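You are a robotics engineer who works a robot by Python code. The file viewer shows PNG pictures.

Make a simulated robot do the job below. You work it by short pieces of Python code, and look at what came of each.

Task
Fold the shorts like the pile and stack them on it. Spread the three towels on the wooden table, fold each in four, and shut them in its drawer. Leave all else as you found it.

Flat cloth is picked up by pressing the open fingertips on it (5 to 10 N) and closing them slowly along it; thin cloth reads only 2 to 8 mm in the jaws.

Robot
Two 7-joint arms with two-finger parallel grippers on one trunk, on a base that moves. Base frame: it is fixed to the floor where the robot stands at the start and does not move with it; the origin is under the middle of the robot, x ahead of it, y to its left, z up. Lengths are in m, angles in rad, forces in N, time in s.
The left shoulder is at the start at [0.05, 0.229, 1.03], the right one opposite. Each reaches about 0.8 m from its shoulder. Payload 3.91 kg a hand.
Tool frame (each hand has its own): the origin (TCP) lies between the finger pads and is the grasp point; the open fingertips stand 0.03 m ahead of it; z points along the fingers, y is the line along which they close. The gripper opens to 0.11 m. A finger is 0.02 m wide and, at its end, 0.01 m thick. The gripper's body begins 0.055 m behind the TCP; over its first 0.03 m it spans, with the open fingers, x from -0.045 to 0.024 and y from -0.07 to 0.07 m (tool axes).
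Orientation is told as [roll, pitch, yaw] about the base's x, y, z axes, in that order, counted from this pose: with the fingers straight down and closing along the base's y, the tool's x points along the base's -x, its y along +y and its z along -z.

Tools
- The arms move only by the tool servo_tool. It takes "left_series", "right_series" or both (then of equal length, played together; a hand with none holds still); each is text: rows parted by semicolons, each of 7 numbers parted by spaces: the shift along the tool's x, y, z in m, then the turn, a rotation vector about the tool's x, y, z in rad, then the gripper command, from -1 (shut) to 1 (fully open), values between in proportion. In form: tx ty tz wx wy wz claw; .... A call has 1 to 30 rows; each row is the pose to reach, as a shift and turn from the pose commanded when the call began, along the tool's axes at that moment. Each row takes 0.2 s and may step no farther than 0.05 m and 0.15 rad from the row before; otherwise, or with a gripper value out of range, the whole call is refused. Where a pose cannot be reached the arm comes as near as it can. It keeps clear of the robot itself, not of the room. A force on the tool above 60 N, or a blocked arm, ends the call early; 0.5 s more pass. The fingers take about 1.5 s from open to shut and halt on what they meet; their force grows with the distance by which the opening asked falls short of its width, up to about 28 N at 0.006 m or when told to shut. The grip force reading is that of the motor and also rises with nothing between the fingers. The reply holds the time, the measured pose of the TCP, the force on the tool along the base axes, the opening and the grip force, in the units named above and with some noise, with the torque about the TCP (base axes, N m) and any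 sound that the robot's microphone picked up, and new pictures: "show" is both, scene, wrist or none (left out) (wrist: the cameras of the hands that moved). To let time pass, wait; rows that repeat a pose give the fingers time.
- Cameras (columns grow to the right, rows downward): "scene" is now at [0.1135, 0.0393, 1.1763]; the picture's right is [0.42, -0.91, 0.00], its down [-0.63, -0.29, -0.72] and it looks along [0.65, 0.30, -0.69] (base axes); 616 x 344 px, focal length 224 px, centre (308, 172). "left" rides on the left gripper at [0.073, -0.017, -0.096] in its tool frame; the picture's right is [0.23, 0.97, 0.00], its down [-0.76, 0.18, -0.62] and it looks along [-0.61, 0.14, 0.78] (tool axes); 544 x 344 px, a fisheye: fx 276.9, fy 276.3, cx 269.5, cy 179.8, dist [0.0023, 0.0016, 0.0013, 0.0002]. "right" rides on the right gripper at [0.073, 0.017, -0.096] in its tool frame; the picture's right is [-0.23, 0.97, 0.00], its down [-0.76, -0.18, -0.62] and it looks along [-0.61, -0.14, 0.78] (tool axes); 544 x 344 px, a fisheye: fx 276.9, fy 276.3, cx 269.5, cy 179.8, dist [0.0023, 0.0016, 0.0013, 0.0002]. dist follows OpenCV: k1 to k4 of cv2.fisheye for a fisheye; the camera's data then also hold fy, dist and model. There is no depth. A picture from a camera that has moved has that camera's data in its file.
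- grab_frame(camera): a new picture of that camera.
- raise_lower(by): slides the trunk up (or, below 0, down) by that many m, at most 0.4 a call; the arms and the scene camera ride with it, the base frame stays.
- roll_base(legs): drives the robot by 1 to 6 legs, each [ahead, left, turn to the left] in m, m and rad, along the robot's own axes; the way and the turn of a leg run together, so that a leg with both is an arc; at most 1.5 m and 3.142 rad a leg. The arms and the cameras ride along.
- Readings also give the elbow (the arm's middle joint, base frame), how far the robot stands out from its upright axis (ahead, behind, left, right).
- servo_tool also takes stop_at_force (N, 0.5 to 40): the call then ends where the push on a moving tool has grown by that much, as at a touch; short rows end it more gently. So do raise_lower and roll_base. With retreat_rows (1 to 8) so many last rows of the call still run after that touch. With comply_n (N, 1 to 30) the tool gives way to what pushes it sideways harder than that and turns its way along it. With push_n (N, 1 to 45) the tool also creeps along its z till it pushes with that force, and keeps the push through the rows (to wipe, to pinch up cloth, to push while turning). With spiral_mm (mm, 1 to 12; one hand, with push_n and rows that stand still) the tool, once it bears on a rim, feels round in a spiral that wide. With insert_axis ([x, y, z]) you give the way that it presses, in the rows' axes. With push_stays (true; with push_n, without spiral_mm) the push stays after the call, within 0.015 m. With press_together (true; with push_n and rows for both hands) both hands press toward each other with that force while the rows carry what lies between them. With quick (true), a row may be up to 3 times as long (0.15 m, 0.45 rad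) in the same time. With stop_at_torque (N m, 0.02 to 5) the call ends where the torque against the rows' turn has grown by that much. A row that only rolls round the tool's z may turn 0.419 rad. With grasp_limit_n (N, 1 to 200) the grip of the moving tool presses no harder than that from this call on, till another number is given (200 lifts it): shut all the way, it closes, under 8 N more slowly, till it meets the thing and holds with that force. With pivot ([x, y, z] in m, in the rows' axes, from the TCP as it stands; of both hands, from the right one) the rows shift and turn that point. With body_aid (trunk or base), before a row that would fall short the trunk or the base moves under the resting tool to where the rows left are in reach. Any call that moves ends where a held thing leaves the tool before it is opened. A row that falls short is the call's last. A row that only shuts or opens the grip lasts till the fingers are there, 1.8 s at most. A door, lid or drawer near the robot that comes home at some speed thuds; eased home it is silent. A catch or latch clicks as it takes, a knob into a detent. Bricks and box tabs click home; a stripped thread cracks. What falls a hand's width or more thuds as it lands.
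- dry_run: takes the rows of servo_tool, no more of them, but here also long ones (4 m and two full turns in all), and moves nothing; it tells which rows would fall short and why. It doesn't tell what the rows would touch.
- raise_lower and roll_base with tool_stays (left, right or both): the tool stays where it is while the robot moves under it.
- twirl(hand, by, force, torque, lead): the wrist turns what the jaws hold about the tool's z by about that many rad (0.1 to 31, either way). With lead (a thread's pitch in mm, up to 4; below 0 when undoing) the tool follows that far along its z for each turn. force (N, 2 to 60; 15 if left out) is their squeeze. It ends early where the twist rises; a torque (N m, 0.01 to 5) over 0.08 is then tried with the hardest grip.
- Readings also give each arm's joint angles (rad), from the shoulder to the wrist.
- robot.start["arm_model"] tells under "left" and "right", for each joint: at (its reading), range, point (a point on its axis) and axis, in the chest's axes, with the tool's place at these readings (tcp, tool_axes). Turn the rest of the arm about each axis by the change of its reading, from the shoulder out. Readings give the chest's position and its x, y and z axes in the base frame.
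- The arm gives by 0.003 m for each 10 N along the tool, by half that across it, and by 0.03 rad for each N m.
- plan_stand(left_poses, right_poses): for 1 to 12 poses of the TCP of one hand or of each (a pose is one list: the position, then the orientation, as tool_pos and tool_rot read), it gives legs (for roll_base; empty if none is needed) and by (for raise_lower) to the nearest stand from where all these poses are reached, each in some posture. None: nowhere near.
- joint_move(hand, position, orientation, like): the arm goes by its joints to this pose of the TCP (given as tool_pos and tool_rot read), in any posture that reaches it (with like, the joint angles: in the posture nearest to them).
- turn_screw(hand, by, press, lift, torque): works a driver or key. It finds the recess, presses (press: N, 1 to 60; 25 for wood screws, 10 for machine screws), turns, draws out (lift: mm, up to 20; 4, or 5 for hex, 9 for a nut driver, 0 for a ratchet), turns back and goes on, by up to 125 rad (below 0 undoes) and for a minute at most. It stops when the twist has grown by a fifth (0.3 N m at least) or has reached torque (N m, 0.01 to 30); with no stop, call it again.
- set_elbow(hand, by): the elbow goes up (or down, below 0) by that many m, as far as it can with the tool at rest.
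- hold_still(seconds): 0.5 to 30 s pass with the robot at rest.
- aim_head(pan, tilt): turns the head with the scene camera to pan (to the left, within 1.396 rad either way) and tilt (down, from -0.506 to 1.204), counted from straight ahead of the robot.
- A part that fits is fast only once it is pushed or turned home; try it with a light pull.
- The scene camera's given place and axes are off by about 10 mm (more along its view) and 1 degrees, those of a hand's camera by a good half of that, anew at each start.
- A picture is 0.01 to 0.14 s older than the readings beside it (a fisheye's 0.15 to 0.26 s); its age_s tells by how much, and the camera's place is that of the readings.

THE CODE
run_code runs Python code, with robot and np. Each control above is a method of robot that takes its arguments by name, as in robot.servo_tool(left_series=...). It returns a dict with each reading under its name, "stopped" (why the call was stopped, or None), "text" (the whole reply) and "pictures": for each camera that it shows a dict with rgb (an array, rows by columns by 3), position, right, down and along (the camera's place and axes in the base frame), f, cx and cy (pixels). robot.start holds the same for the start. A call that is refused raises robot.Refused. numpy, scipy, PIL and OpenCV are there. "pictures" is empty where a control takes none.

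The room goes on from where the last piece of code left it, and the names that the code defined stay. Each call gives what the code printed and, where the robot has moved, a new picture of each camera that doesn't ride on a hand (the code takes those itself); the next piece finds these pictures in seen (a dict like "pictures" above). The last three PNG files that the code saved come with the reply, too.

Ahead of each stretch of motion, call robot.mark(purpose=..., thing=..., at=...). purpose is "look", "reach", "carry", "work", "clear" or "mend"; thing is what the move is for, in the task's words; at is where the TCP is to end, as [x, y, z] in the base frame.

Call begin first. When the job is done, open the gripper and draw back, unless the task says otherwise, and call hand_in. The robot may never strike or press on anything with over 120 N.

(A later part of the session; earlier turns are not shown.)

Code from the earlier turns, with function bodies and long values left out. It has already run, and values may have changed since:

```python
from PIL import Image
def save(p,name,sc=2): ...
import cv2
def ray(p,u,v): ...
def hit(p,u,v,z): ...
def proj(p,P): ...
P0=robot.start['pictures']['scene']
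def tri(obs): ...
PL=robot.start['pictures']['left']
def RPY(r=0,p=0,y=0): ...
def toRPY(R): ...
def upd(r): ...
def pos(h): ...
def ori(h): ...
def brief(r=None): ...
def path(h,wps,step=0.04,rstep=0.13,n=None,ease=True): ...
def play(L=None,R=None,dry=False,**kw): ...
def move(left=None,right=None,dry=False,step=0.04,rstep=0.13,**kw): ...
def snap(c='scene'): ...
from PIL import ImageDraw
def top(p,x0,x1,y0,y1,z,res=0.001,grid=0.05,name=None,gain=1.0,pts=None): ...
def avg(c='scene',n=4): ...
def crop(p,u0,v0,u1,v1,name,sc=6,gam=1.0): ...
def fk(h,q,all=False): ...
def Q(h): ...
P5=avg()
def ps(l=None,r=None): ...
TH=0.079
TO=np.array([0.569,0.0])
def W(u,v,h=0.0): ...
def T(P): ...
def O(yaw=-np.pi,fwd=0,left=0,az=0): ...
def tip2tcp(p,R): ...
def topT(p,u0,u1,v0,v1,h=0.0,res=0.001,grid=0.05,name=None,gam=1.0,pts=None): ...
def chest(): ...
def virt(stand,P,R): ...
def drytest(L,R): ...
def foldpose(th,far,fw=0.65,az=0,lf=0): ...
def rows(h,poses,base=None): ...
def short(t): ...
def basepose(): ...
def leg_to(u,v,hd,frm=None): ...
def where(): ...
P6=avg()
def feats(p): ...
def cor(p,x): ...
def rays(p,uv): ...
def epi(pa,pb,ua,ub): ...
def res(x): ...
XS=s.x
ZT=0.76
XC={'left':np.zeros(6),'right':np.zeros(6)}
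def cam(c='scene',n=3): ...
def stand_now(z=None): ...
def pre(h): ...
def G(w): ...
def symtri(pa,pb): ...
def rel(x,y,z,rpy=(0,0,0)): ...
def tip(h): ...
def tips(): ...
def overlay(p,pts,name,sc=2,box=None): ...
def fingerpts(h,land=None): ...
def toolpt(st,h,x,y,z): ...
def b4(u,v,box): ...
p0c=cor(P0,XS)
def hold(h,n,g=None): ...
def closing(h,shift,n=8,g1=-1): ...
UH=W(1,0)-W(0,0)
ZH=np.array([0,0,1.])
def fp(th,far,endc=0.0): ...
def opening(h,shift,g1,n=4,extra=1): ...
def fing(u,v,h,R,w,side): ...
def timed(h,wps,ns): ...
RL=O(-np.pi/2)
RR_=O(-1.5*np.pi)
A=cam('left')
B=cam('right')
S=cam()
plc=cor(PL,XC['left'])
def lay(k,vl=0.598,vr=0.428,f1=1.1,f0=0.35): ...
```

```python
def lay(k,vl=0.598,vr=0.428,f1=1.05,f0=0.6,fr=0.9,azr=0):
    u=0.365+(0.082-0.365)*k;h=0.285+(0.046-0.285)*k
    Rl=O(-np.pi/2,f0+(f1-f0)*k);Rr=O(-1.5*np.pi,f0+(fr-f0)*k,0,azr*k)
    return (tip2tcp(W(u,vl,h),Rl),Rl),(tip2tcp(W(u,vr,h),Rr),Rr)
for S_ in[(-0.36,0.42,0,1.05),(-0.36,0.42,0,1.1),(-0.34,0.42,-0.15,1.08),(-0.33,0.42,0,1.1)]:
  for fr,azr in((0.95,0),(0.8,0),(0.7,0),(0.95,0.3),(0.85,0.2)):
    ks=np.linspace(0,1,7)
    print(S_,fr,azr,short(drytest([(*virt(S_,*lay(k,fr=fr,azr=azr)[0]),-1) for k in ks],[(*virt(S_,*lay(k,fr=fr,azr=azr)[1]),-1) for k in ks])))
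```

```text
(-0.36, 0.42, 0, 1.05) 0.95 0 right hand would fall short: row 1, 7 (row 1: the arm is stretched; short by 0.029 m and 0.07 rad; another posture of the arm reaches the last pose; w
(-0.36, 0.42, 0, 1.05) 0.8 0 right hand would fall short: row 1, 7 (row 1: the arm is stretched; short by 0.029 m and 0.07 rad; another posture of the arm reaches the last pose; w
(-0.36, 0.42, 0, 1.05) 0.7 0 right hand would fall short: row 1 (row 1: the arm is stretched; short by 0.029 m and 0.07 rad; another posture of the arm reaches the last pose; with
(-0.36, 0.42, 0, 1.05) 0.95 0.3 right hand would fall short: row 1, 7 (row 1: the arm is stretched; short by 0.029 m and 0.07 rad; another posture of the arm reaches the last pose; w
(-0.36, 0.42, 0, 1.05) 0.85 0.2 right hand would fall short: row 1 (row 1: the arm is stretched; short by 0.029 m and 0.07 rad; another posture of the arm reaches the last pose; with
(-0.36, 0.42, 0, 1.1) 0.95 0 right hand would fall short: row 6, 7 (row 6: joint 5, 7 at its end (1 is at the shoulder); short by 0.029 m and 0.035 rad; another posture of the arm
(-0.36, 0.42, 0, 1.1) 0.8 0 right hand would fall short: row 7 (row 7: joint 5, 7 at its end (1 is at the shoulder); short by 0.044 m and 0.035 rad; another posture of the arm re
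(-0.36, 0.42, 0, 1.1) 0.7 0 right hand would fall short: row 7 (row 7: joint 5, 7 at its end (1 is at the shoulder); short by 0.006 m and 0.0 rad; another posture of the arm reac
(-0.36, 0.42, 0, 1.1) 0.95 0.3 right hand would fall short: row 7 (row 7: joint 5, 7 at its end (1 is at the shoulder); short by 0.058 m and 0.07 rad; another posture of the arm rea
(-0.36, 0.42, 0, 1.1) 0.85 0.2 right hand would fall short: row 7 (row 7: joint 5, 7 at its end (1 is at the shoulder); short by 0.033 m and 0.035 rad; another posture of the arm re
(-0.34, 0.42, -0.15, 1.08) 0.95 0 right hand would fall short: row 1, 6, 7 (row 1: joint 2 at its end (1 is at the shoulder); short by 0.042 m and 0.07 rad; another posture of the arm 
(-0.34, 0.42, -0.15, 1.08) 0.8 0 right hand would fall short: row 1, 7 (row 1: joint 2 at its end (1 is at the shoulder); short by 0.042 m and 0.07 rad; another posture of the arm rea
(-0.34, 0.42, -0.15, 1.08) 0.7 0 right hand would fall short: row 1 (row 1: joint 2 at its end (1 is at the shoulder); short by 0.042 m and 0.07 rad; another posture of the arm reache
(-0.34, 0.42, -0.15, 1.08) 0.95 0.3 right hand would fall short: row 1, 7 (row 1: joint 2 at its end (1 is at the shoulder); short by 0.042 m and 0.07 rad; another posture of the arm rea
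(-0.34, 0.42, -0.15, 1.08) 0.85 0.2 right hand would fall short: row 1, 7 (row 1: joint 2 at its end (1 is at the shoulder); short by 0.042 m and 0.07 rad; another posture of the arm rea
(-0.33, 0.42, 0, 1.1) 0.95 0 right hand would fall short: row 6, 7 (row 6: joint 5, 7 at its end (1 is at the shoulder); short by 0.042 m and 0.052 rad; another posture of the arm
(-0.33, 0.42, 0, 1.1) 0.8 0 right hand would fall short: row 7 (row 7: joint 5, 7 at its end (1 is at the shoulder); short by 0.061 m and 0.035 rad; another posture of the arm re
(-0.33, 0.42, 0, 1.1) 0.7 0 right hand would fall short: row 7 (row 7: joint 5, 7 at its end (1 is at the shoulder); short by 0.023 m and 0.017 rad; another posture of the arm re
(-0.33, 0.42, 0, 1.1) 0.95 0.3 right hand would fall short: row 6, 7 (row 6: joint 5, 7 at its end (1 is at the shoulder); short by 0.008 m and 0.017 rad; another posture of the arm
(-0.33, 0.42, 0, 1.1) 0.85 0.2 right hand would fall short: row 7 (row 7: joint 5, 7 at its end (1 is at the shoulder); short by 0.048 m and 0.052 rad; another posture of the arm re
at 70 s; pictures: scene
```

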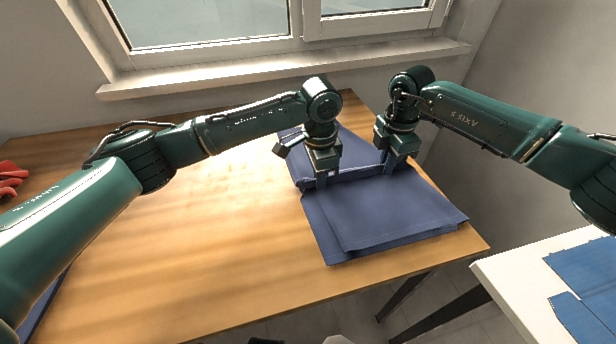

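```python
for z in(1.02,1.06):
 for S1,S2 in[((-0.29,0.42,0,z),(-0.42,0.42,0,z)),((-0.29,0.42,0.1,z),(-0.46,0.42,0.1,z))]:
  for fr,azr in((1.05,0),(0.95,0),(1.05,0.15)):
    seq=[(S1,k) for k in np.linspace(0,0.5,4)]+[(S2,k) for k in np.linspace(0.5,1,4)]
    print(z,S2,fr,azr,short(drytest([(*virt(S_,*lay(k,fr=fr,azr=azr)[0]),-1) for S_,k in seq],[(*virt(S_,*lay(k,fr=fr,azr=azr)[1]),-1) for S_,k in seq])))
```

```text
1.02 (-0.42, 0.42, 0, 1.02) 1.05 0 right hand would fall short: row 8 (row 8: joint 5, 7 at its end (1 is at the shoulder); short by 0.053 m and 0.07 rad; another posture of the arm rea
1.02 (-0.42, 0.42, 0, 1.02) 0.95 0 right hand would fall short: row 8 (row 8: joint 5, 7 at its end (1 is at the shoulder); short by 0.021 m and 0.017 rad; another posture of the arm re
1.02 (-0.42, 0.42, 0, 1.02) 1.05 0.15 right hand would fall short: row 8 (row 8: joint 5, 7 at its end (1 is at the shoulder); short by 0.034 m and 0.052 rad; another posture of the arm re
1.02 (-0.46, 0.42, 0.1, 1.02) 1.05 0 right hand would fall short: row 8 (row 8: joint 5, 7 at its end (1 is at the shoulder); short by 0.045 m and 0.07 rad; another posture of the arm rea
1.02 (-0.46, 0.42, 0.1, 1.02) 0.95 0 right hand would fall short: row 8 (row 8: joint 5, 7 at its end (1 is at the shoulder); short by 0.012 m and 0.017 rad; another posture of the arm re
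1.02 (-0.46, 0.42, 0.1, 1.02) 1.05 0.15 right hand would fall short: row 8 (row 8: joint 5, 7 at its end (1 is at the shoulder); short by 0.03 m and 0.035 rad; another posture of the arm rea
1.06 (-0.42, 0.42, 0, 1.06) 1.05 0 right hand would fall short: row 7, 8 (row 7: joint 5, 7 at its end (1 is at the shoulder); short by 0.012 m and 0.017 rad; another posture of the arm
1.06 (-0.42, 0.42, 0, 1.06) 0.95 0 right hand would fall short: row 8 (row 8: joint 5, 7 at its end (1 is at the shoulder); short by 0.044 m and 0.052 rad; another posture of the arm re
1.06 (-0.42, 0.42, 0, 1.06) 1.05 0.15 right hand would fall short: row 8 (row 8: joint 5, 7 at its end (1 is at the shoulder); short by 0.06 m and 0.07 rad; another posture of the arm reac
1.06 (-0.46, 0.42, 0.1, 1.06) 1.05 0 right hand would fall short: row 7, 8 (row 7: joint 5, 7 at its end (1 is at the shoulder); short by 0.005 m and 0.017 rad; another posture of the arm
1.06 (-0.46, 0.42, 0.1, 1.06) 0.95 0 right hand would fall short: row 8 (row 8: joint 5, 7 at its end (1 is at the shoulder); short by 0.037 m and 0.052 rad; another posture of the arm re
1.06 (-0.46, 0.42, 0.1, 1.06) 1.05 0.15 right hand would fall short: row 8 (row 8: joint 5, 7 at its end (1 is at the shoulder); short by 0.053 m and 0.07 rad; another posture of the arm rea
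at 70 s; pictures: scene
```

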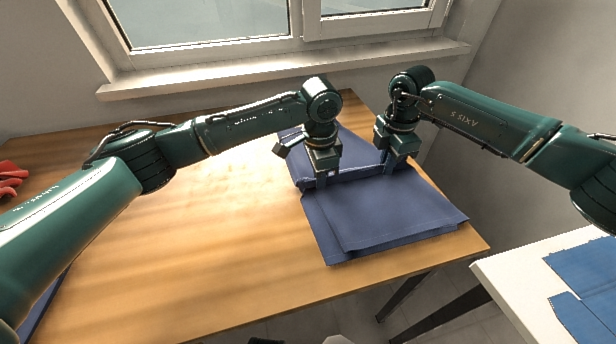

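```python
def RB(a,l,h,yaw,fw=0,lf=0,az=0):
    """tip pose in the robot's frame: ahead, left, height over the table"""
    x,y,t=basepose();R=O(yaw,fw,lf,az+t-TH);p=np.array([x+a*np.cos(t)-l*np.sin(t),y+a*np.sin(t)+l*np.cos(t),ZT+h]);return tip2tcp(p,R),R
def TP(u,v,h,yaw,fw=0,lf=0,az=0):
    R=O(yaw,fw,lf,az);return tip2tcp(W(u,v,h),R),R
wl=[TP(0.27,-0.155,0.06,-np.pi/2,0.08),TP(0.28,-0.125,0.2,-np.pi/2,0.45,0,-0.03),RB(0.6,0.178,0.34,-np.pi/2,0.8)]
wr=[TP(0.271,-0.325,0.064,-1.5*np.pi,0.08),TP(0.277,-0.295,0.2,-1.5*np.pi,0.45,0,-0.03),RB(0.6,0.008,0.34,-1.5*np.pi,0.8)]
L=timed('left',wl,[4,6,9]);R=timed('right',wr,[4,6,9])
print([round(np.linalg.norm((a[0]+0.03*a[1][:,2])-(b[0]+0.03*b[1][:,2])),3) for a,b in zip(L,R)])
t=play(L,R,dry=True)
if 'every row' in t:
    robot.mark(purpose='carry',thing='the shorts',at=W(0.06,0.428,0.06).tolist())
    r=play(L,R);brief();tips()
    A=cam('left');B=cam('right');S=cam();save(A,'a.png');save(B,'b.png');save(S,'c.png')
```

```text
[np.float64(0.17), np.float64(0.17), np.float64(0.17), np.float64(0.17), np.float64(0.17), np.float64(0.17), np.float64(0.17), np.float64(0.17), np.float64(0.17), np.float64(0.17), np.float64(0.17), np.float64(0.169), np.float64(0.168), np.float64(0.167), np.float64(0.167), np.float64(0.166), np.float64(0.167), np.float64(0.168), np.float64(0.17)]
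dry: every row is in reach
t 74.5 stopped None base [0.3669, -0.0196, -0.343] chestz 1.0382
  left [0.9722, -0.044, 1.1145] [0.796, -0.002, -1.913] F [-1.8, -1.7, -2.1] w 0.0092 gf 24.7 elb [0.773, 0.271, 1.135]
  right [0.9167, -0.2033, 1.1145] [-0.796, 0.009, 1.223] F [-0.4, 1.4, -0.9] w 0.0076 gf 18.6 elb [0.6109, -0.367, 1.128]
  >> ["left joints allow a turn about the tool's z of: [2.269, -4.014]", "right joints allow a turn about the tool's z of: [0.698, -5.76]", 'stops so far: 1']
tips L [ 0.418 -0.084  0.334] R [ 0.35  -0.239  0.334]
at 75 s; pictures: scene, a.png, b.png, c.png
```

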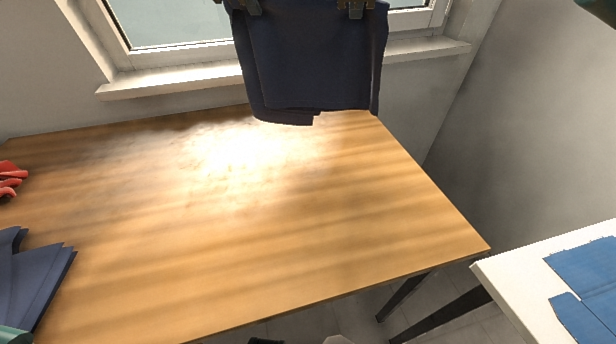

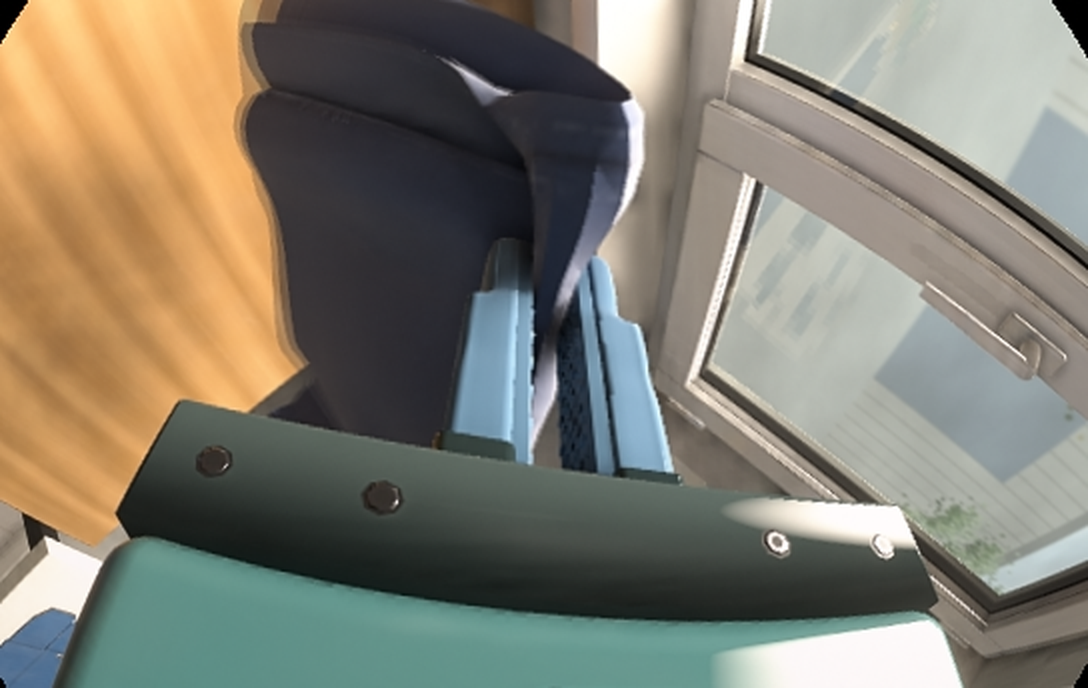

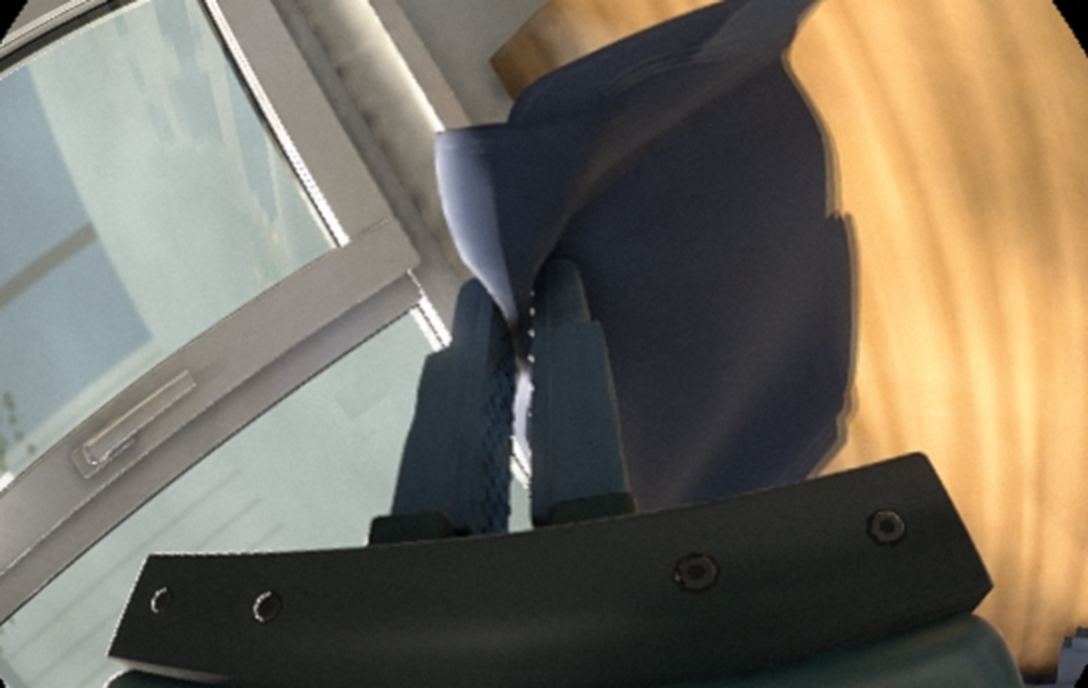

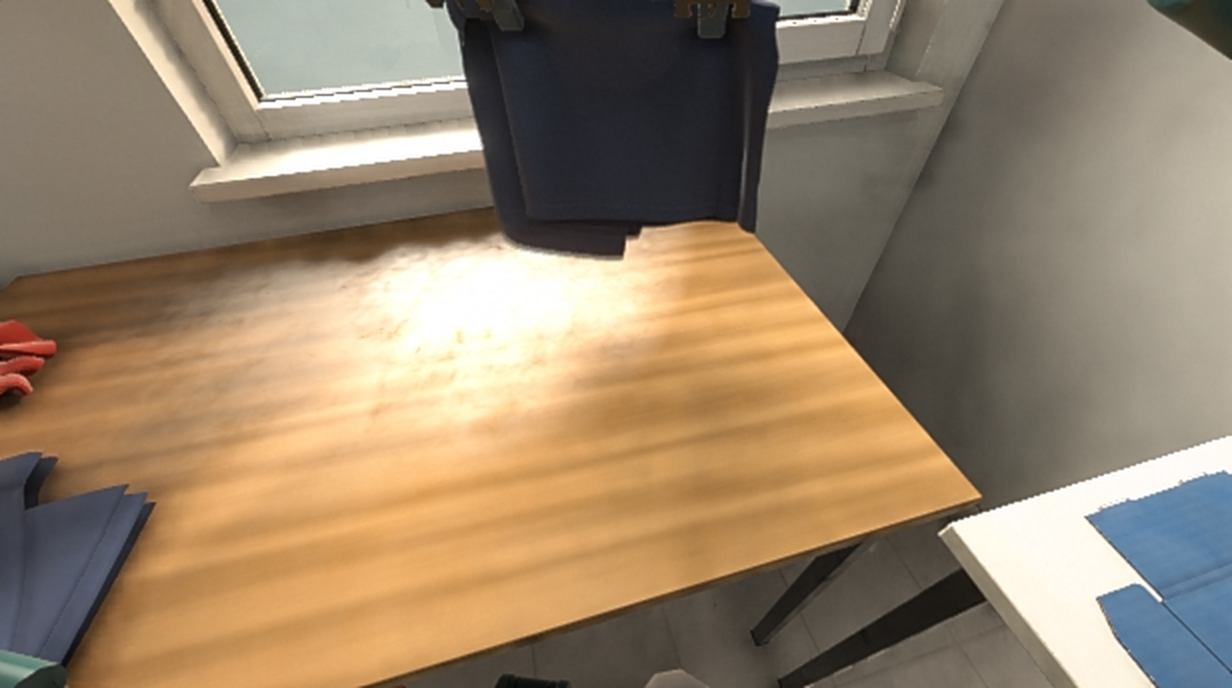

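```python
r=upd(robot.roll_base(legs=[leg_to(-0.36,0.42,0.0)]));brief();where();tips()
S=cam();save(S,'a.png');topT(S,-0.05,0.6,0.25,0.85,name='b.png',h=0.015,res=0.0007,gam=0.7)
```

```text
t 81.0 stopped None base [0.1791, 0.3869, 0.074] chestz 1.0381
  left [0.7425, 0.606, 1.1147] [0.799, 0.0, -1.497] F [-1.2, -2.2, -2.5] w 0.0092 gf 24.9 elb [0.4331, 0.8141, 1.1351]
  right [0.7561, 0.4375, 1.1143] [-0.796, 0.008, 1.639] F [-1.1, 1.0, -1.2] w 0.0076 gf 18.6 elb [0.5428, 0.164, 1.1279]
  >> ['stops so far: 1']
stand u,v,hd,z -0.358 0.416 -0.007 1.0381 odo [0.1791, 0.3869, 0.074]
tips L [0.242 0.59  0.334] R [0.242 0.421 0.333]
at 81 s; pictures: scene, a.png, b.png
```

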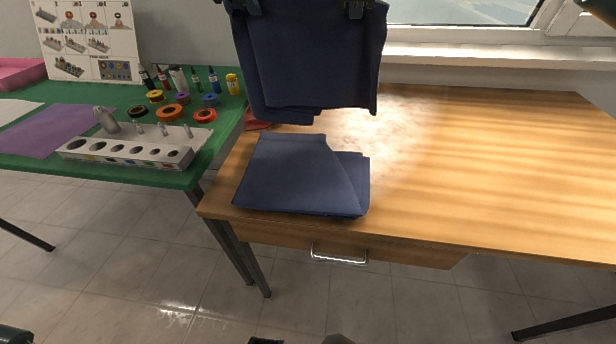

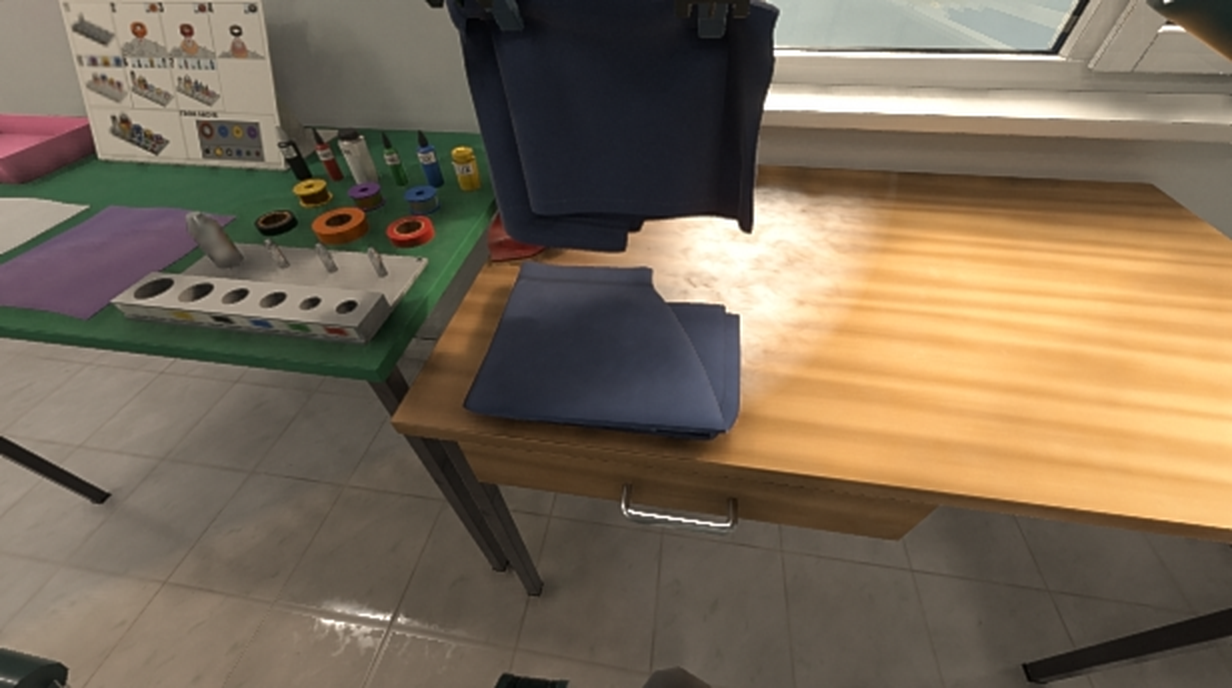

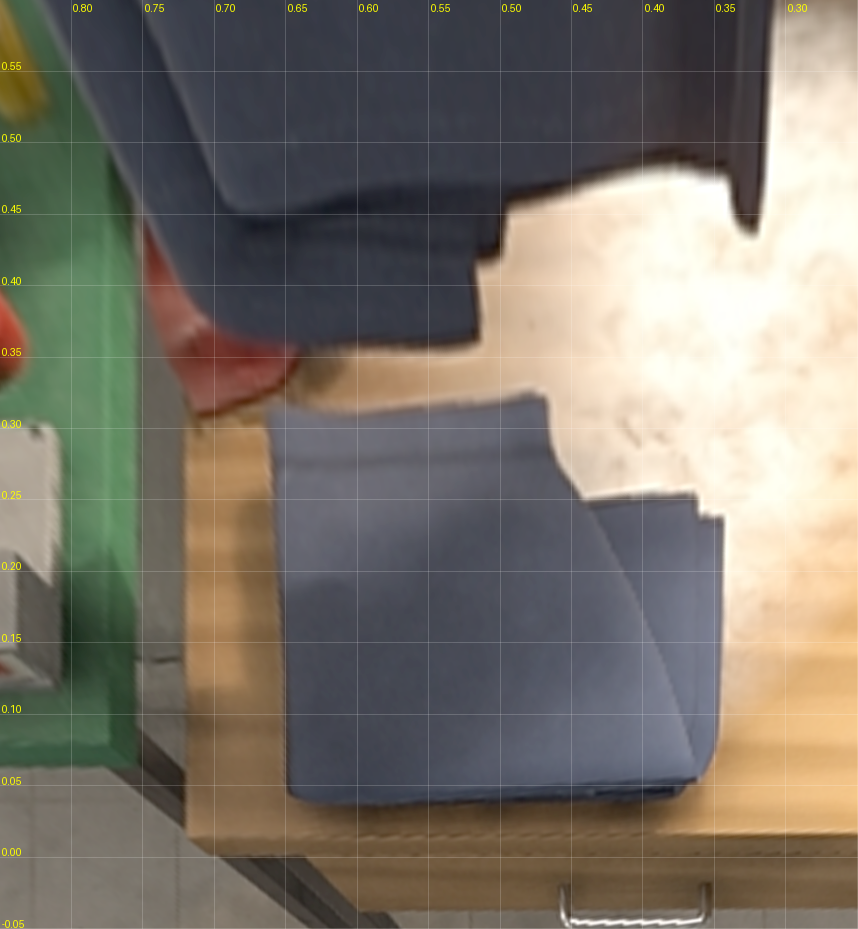

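```python
p6=cor(P6,XS);p5=cor(P5,XS)
print(T(tri([(p6,12.5,293.5),(S,260.3,131.5)])),T(tri([(p6,101.5,258),(S,325,133.7)])),T(tri([(p6,145.3,264),(S,361.5,152.3)])),T(tri([(p6,155,265.5),(S,369.3,157)])))
def frontT(p,u,v0,v1,h0,h1,name,res=0.0007,gam=0.6,grid=0.05):
    hs=np.arange(h1,h0,-res);vs=np.arange(v1,v0,-res);H,V=np.meshgrid(hs,vs,indexing='ij')
    c,s=np.cos(TH),np.sin(TH);Pw=np.stack([TO[0]+c*u-s*V,TO[1]+s*u+c*V,ZT+H],-1)
    uv=np.nan_to_num(proj(p,Pw),nan=-99).astype(np.float32);im=cv2.remap(p['rgb'],uv[...,0],uv[...,1],cv2.INTER_CUBIC)
    I=Image.fromarray((255*(im/255.)**gam).astype(np.uint8));d=ImageDraw.Draw(I,'RGBA')
    for x in np.arange(np.ceil(h0/grid)*grid,h1,grid):
        d.line([(0,(h1-x)/res),(I.width,(h1-x)/res)],fill=(255,255,255,45));d.text((2,(h1-x)/res-11),'%.2f'%x,fill=(255,255,0,255))
    for y in np.arange(np.ceil(v0/grid)*grid,v1,grid):
        d.line([((v1-y)/res,0),((v1-y)/res,I.height)],fill=(255,255,255,45));d.text(((v1-y)/res+2,2),'%.2f'%y,fill=(255,255,0,255))
    I.save(name)
frontT(S,0.262,0.25,0.75,-0.02,0.4,'a.png')
A=cam('left');B=cam('right');crop(A,0,0,544,344,'b.png',2,0.6);crop(B,0,0,544,344,'c.png',2,0.6)
```

```text
[0.305 0.664 0.019] [0.307 0.468 0.027] [0.244 0.364 0.022] [0.232 0.343 0.018]
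at 82 s; pictures: a.png, b.png, c.png
```

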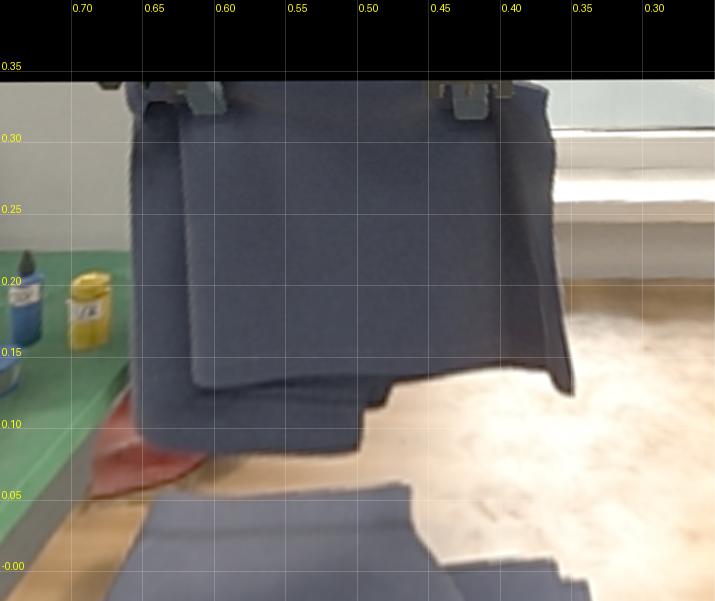

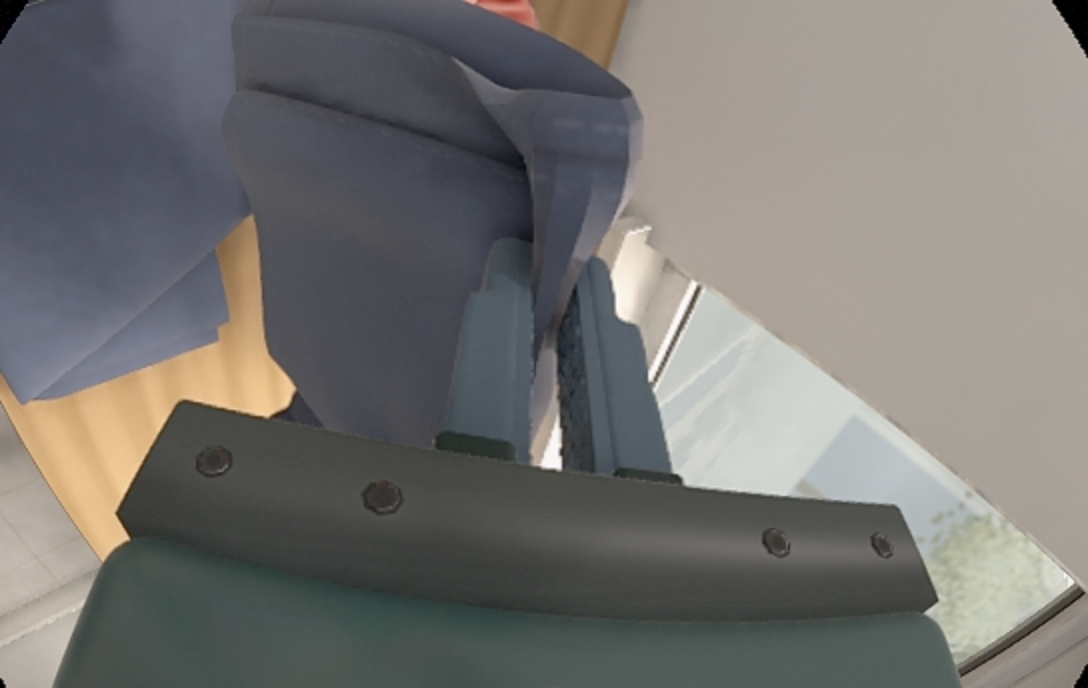

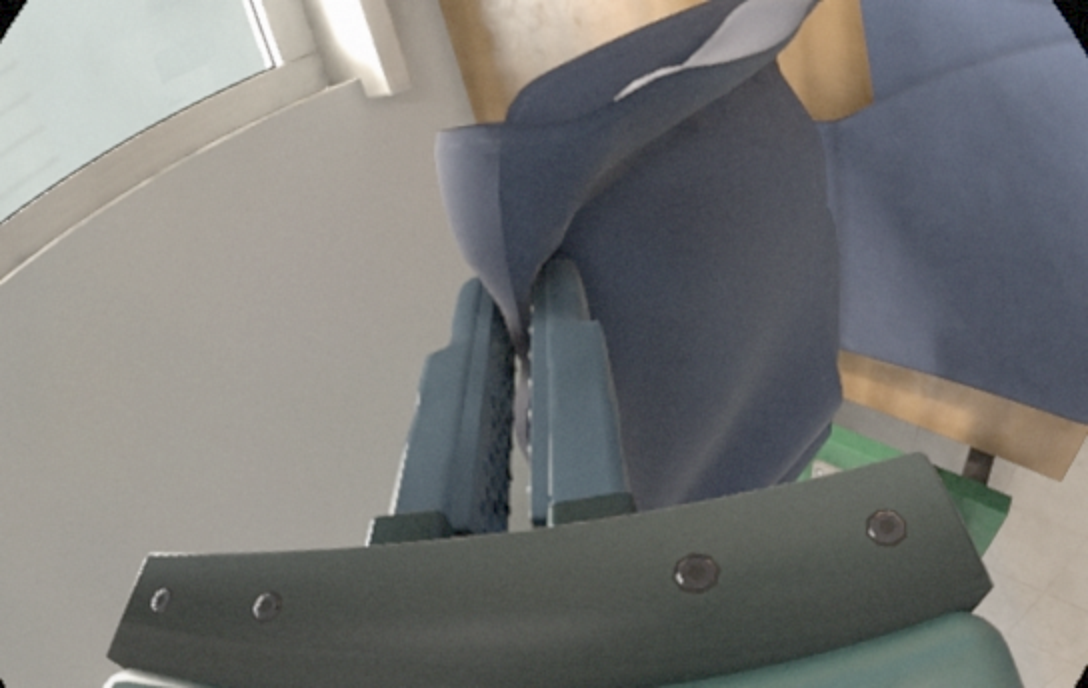

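```python
wl=[TP(0.315,0.59,0.325,-np.pi/2,0.85),TP(0.33,0.59,0.28,-np.pi/2,0.85),TP(0.2,0.59,0.16,-np.pi/2,0.9),TP(0.074,0.59,0.046,-np.pi/2,1.0)]
wr=[TP(0.315,0.421,0.325,-1.5*np.pi,0.85),TP(0.33,0.421,0.28,-1.5*np.pi,0.85),TP(0.2,0.421,0.16,-1.5*np.pi,0.85,0,0.05),TP(0.076,0.421,0.046,-1.5*np.pi,0.83,0,0.16)]
L=timed('left',wl,[3,3,8,8]);R=timed('right',wr,[3,3,8,8])
t=play(L,R,dry=True)
if 'every row' in t:
    r=play(L,R);brief();tips()
    A=cam('left');B=cam('right');S=cam();crop(A,0,0,544,344,'a.png',2,0.7);crop(B,0,0,544,344,'b.png',2,0.7);crop(S,200,90,420,260,'c.png',5,0.7)
```

```text
dry: every row is in reach
t 86.6 stopped None base [0.1793, 0.3868, 0.074] chestz 1.039
  left [0.5707, 0.5922, 0.8222] [0.994, -0.004, -1.489] F [-0.4, -2.0, -0.4] w 0.0092 gf 25.3 elb [0.381, 0.873, 0.983]
  right [0.5909, 0.4198, 0.8268] [-0.832, 0.002, 1.808] F [1.5, 1.1, 2.0] w 0.0079 gf 19.3 elb [0.516, 0.098, 0.9011]
  >> ["left joints allow a turn about the tool's z of: [3.665, -4.363]", "right joints allow a turn about the tool's z of: [0.0, -4.887]", 'stops so far: 1']
tips L [0.074 0.59  0.046] R [0.077 0.42  0.047]
at 87 s; pictures: scene, a.png, b.png, c.png
```

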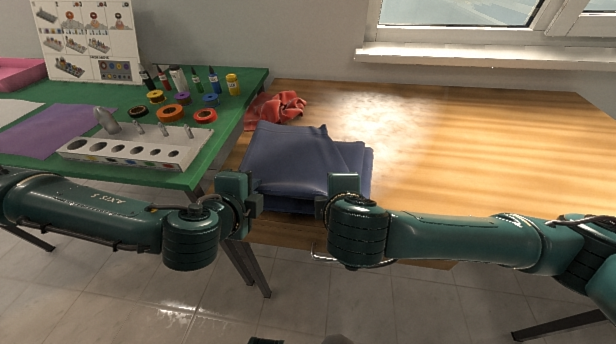

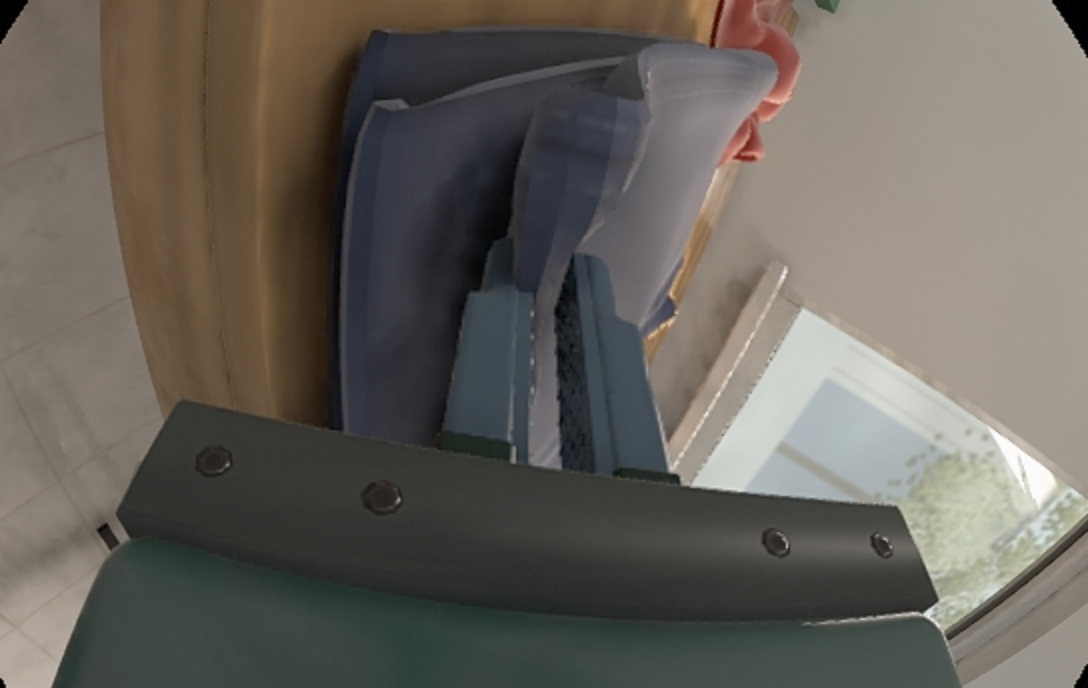

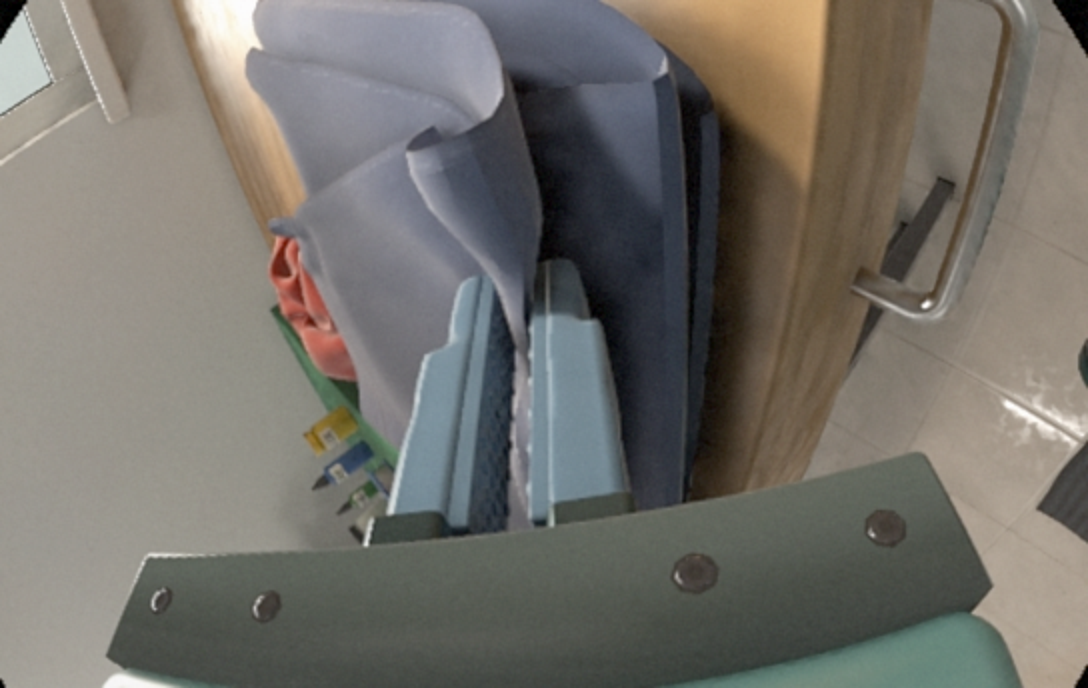

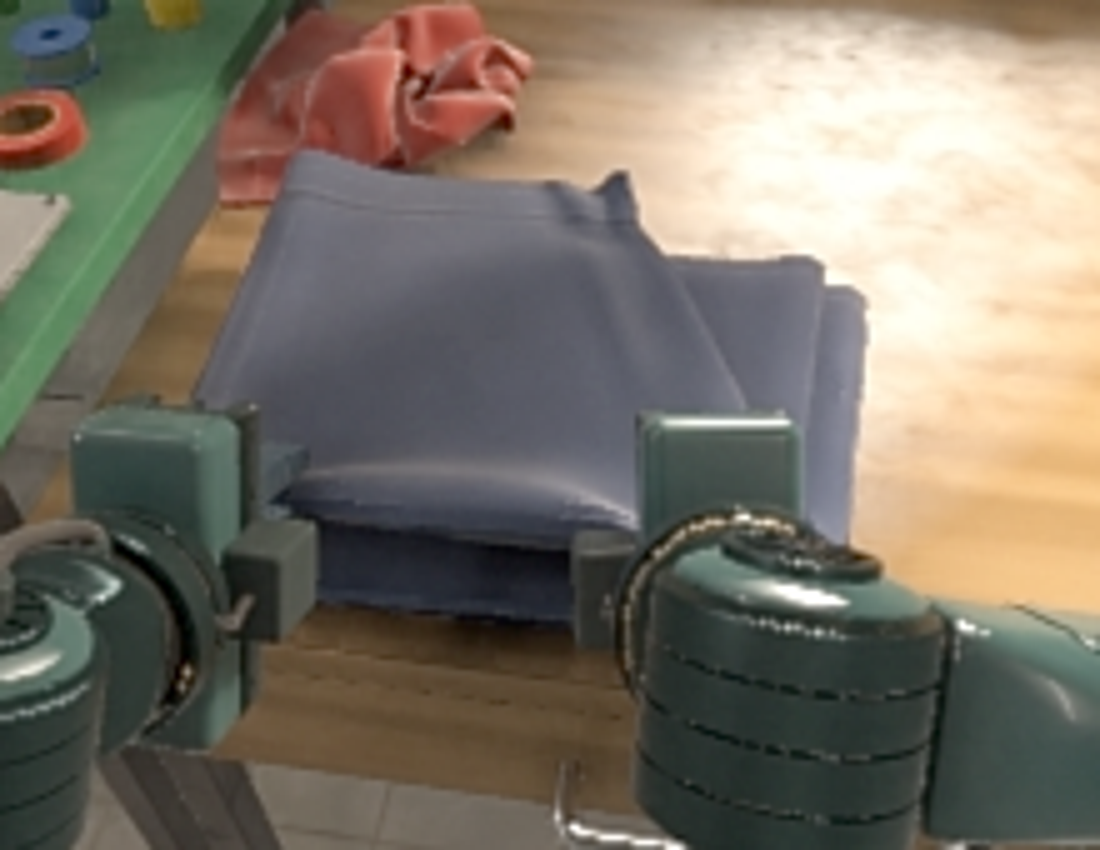

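```python
def upaxis(R):
    y=R[:,1];return y if y[2]>0 else -y
def rel_wps(h,R2):
    R=ori(h);p=pos(h)-0.008*UH-0.002*ZH;y=upaxis(R)
    return [(p,R,-1),(p+0.011*y,R,G(0.036)),(p+0.011*y-0.035*UH+0.008*ZH,R2,G(0.04)),(p+0.011*y-0.05*UH+0.08*ZH,R2,G(0.05))]
L=timed('left',rel_wps('left',O(-np.pi/2,0.95)),[2,4,4,3]);R=timed('right',rel_wps('right',O(-1.5*np.pi,0.7,0,0.22)),[2,4,4,3])
t=play(L,R,dry=True)
if 'every row' in t:
    robot.mark(purpose='clear',thing='the shorts',at=R[-1][0].tolist())
    r=play(L,R);brief();tips()
    A=cam('left');B=cam('right');S=cam();crop(A,0,0,544,344,'a.png',2,0.7);crop(B,0,0,544,344,'b.png',2,0.7);crop(S,200,90,420,260,'c.png',5,0.7)
```

```text
dry: left hand would fall short: row 7, 8, 9, 10, 11, 12, 13 (row 7: joint 4 at its end (1 is at the shoulder); short by 0.005 m and 0.017 rad; the last pose is in reach with the trunk moved by 0.15 m; with body_aid the robot looks for a place from which the rows are in reach)
at 87 s; pictures: scene
```

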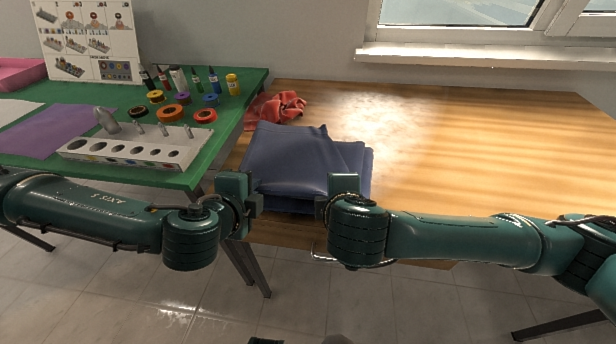

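```python
def rel_wps(h,R2,R3):
    R=ori(h);p=pos(h)-0.008*UH-0.002*ZH;y=upaxis(R);tp=p+0.011*y+0.03*R[:,2]
    return [(p,R,-1),(p+0.011*y,R,G(0.036)),(tip2tcp(tp-0.038*UH+0.004*ZH,R2),R2,G(0.04)),(tip2tcp(tp-0.05*UH+0.08*ZH,R3),R3,G(0.05))]
L=timed('left',rel_wps('left',O(-np.pi/2,0.72),O(-np.pi/2,0.35)),[2,4,4,4]);R=timed('right',rel_wps('right',O(-1.5*np.pi,0.65,0,0.2),O(-1.5*np.pi,0.35,0,0.2)),[2,4,4,4])
t=play(L,R,dry=True)
if 'every row' in t:
    robot.mark(purpose='clear',thing='the shorts',at=R[-1][0].tolist())
    r=play(L,R);brief();tips()
    A=cam('left');B=cam('right');S=cam();crop(A,0,0,544,344,'a.png',2,0.7);crop(B,0,0,544,344,'b.png',2,0.7);crop(S,200,90,420,260,'c.png',5,0.7)
```

```text
dry: left hand would fall short: row 7, 8, 9, 10, 11, 12, 13, 14 (row 7: joint 4 at its end (1 is at the shoulder); short by 0.005 m and 0.052 rad; another posture of the arm reaches the last pose; with body_aid the robot looks for a place from which the rows are in reach)
at 87 s; pictures: scene
```

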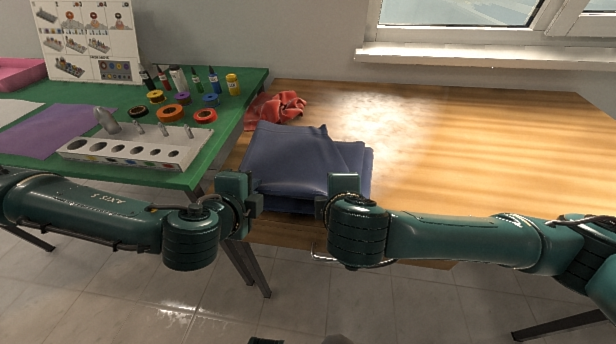

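```python
L=L[:7];R=R[:7];L[6]=L[5];R[6]=R[5]
robot.mark(purpose='clear',thing='the shorts',at=(pos('right')-0.06*UH+0.2*ZH).tolist())
r=play(L,R);print(r['stopped']);tips()
r=upd(robot.roll_base(legs=[[-0.05,0,0]]));print(r['stopped']);tips()
r=upd(robot.raise_lower(by=0.2));brief();tips();where()
A=cam('left');B=cam('right');S=cam();crop(A,0,0,544,344,'a.png',2,0.7);crop(B,0,0,544,344,'b.png',2,0.7);save(S,'c.png')
```

```text
None
tips L [0.072 0.59  0.053] R [0.075 0.422 0.052]
None
tips L [0.022 0.591 0.053] R [0.025 0.423 0.052]
t 92.3 stopped None base [0.1329, 0.3795, 0.075] chestz 1.2393
  left [0.5186, 0.5889, 1.029] [0.998, 0.002, -1.489] F [-1.3, -1.6, -0.4] w 0.0363 gf 0.1 elb [0.33, 0.8701, 1.1851]
  right [0.5387, 0.4187, 1.0312] [-0.833, 0.0, 1.81] F [-0.6, 0.5, 0.1] w 0.0356 gf 0.1 elb [0.467, 0.0979, 1.1012]
  >> ['stops so far: 1']
tips L [0.021 0.591 0.253] R [0.025 0.423 0.251]
stand u,v,hd,z -0.409 0.416 -0.005 1.2393 odo [0.1329, 0.3795, 0.075]
at 92 s; pictures: scene, a.png, b.png, c.png
```

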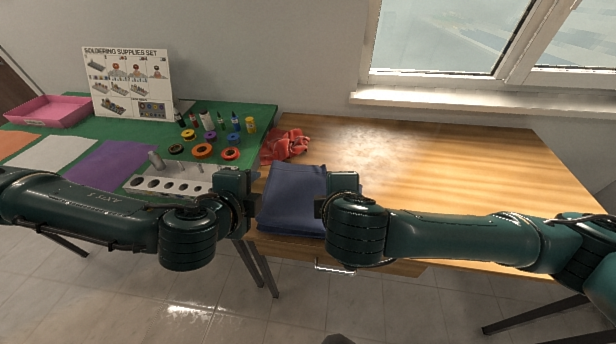

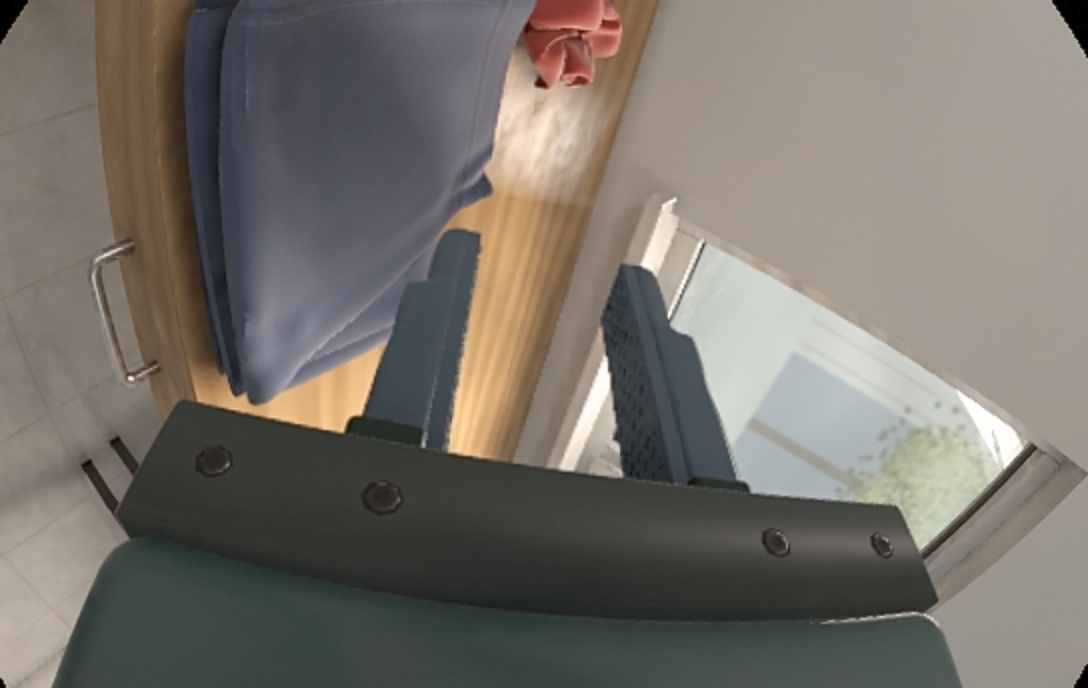

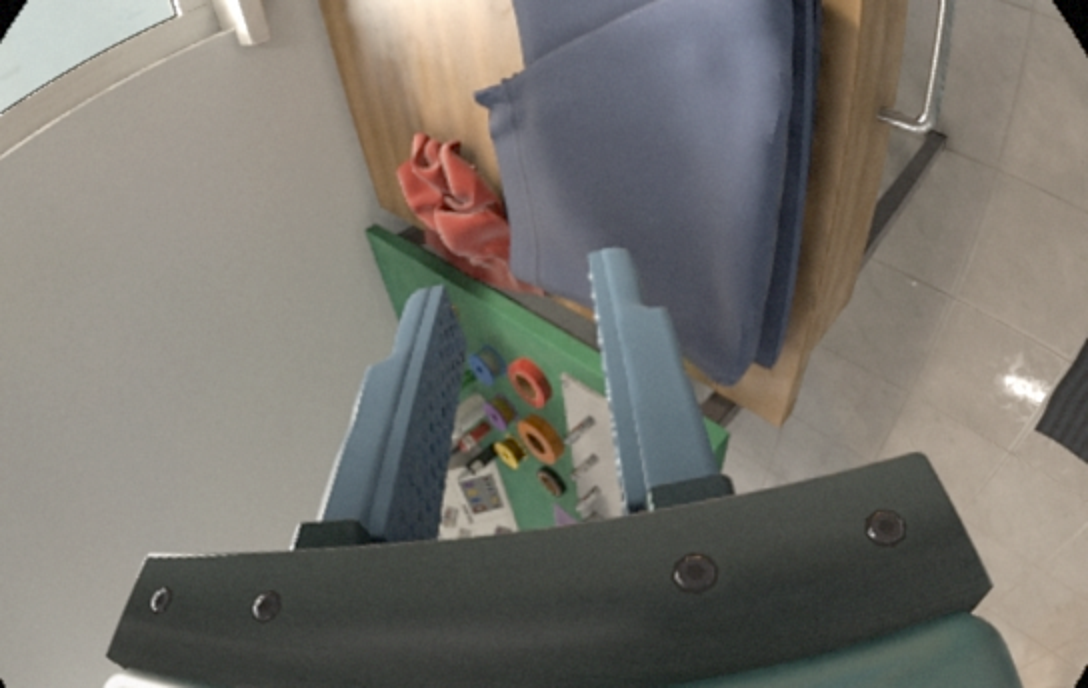

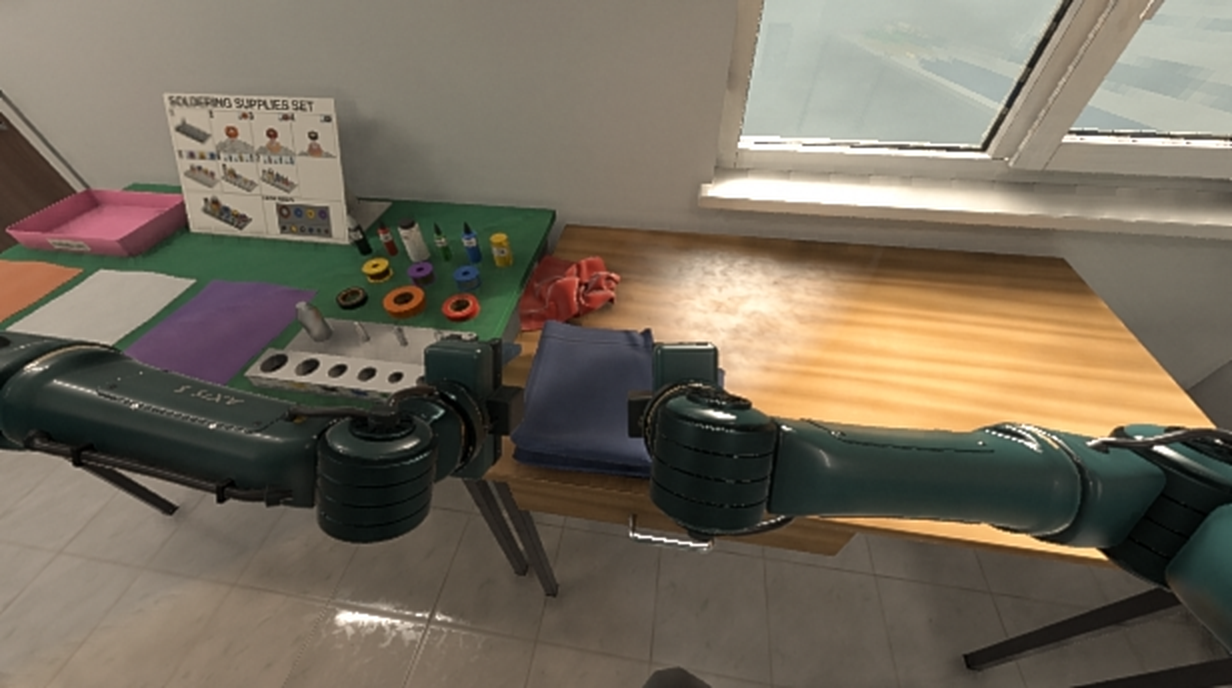

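```python
robot.mark(purpose='reach',thing='the red towel',at=W(0.42,0.6,0.05).tolist())
wl=[RB(0.5,0.19,0.27,-2.3,0.8),RB(0.6,0.2,0.24,-np.pi,0.6)]
wr=[RB(0.42,-0.15,0.27,-4.1,0.4),RB(0.32,-0.33,0.27,-np.pi,0.0)]
t=move(wl,wr,dry=True)
if 'every row' in t:
    r=move(wl,wr)
    S0=cam();A0=cam('left')
    r=upd(robot.roll_base(legs=[leg_to(-0.24,0.4,0.0)]));brief();where();tips()
    A=cam('left');S=cam();crop(A,0,0,544,344,'a.png',3,0.8);topT(S,-0.05,0.7,0.2,0.85,name='b.png',h=0.04,res=0.0007,gam=0.7);crop(A0,0,0,544,344,'c.png',2,0.7)
```

```text
dry: every row is in reach
t 97.3 stopped None base [0.3026, 0.3782, 0.081] chestz 1.2401
  left [0.8655, 0.6249, 1.025] [-0.002, 0.6, -3.065] F [-1.7, -2.7, -1.9] w 0.0363 gf 0.1 elb [0.559, 0.82, 1.2791]
  right [0.6453, 0.0764, 1.0614] [0.002, -0.002, -3.063] F [-1.6, 1.1, -0.4] w 0.0356 gf 0.1 elb [0.444, -0.1449, 1.229]
  >> ['stops so far: 1']
stand u,v,hd,z -0.238 0.4 -0.0 1.2401 odo [0.3026, 0.3782, 0.081]
tips L [0.362 0.6   0.24 ] R [0.082 0.07  0.271]
at 97 s; pictures: scene, a.png, b.png, c.png
```

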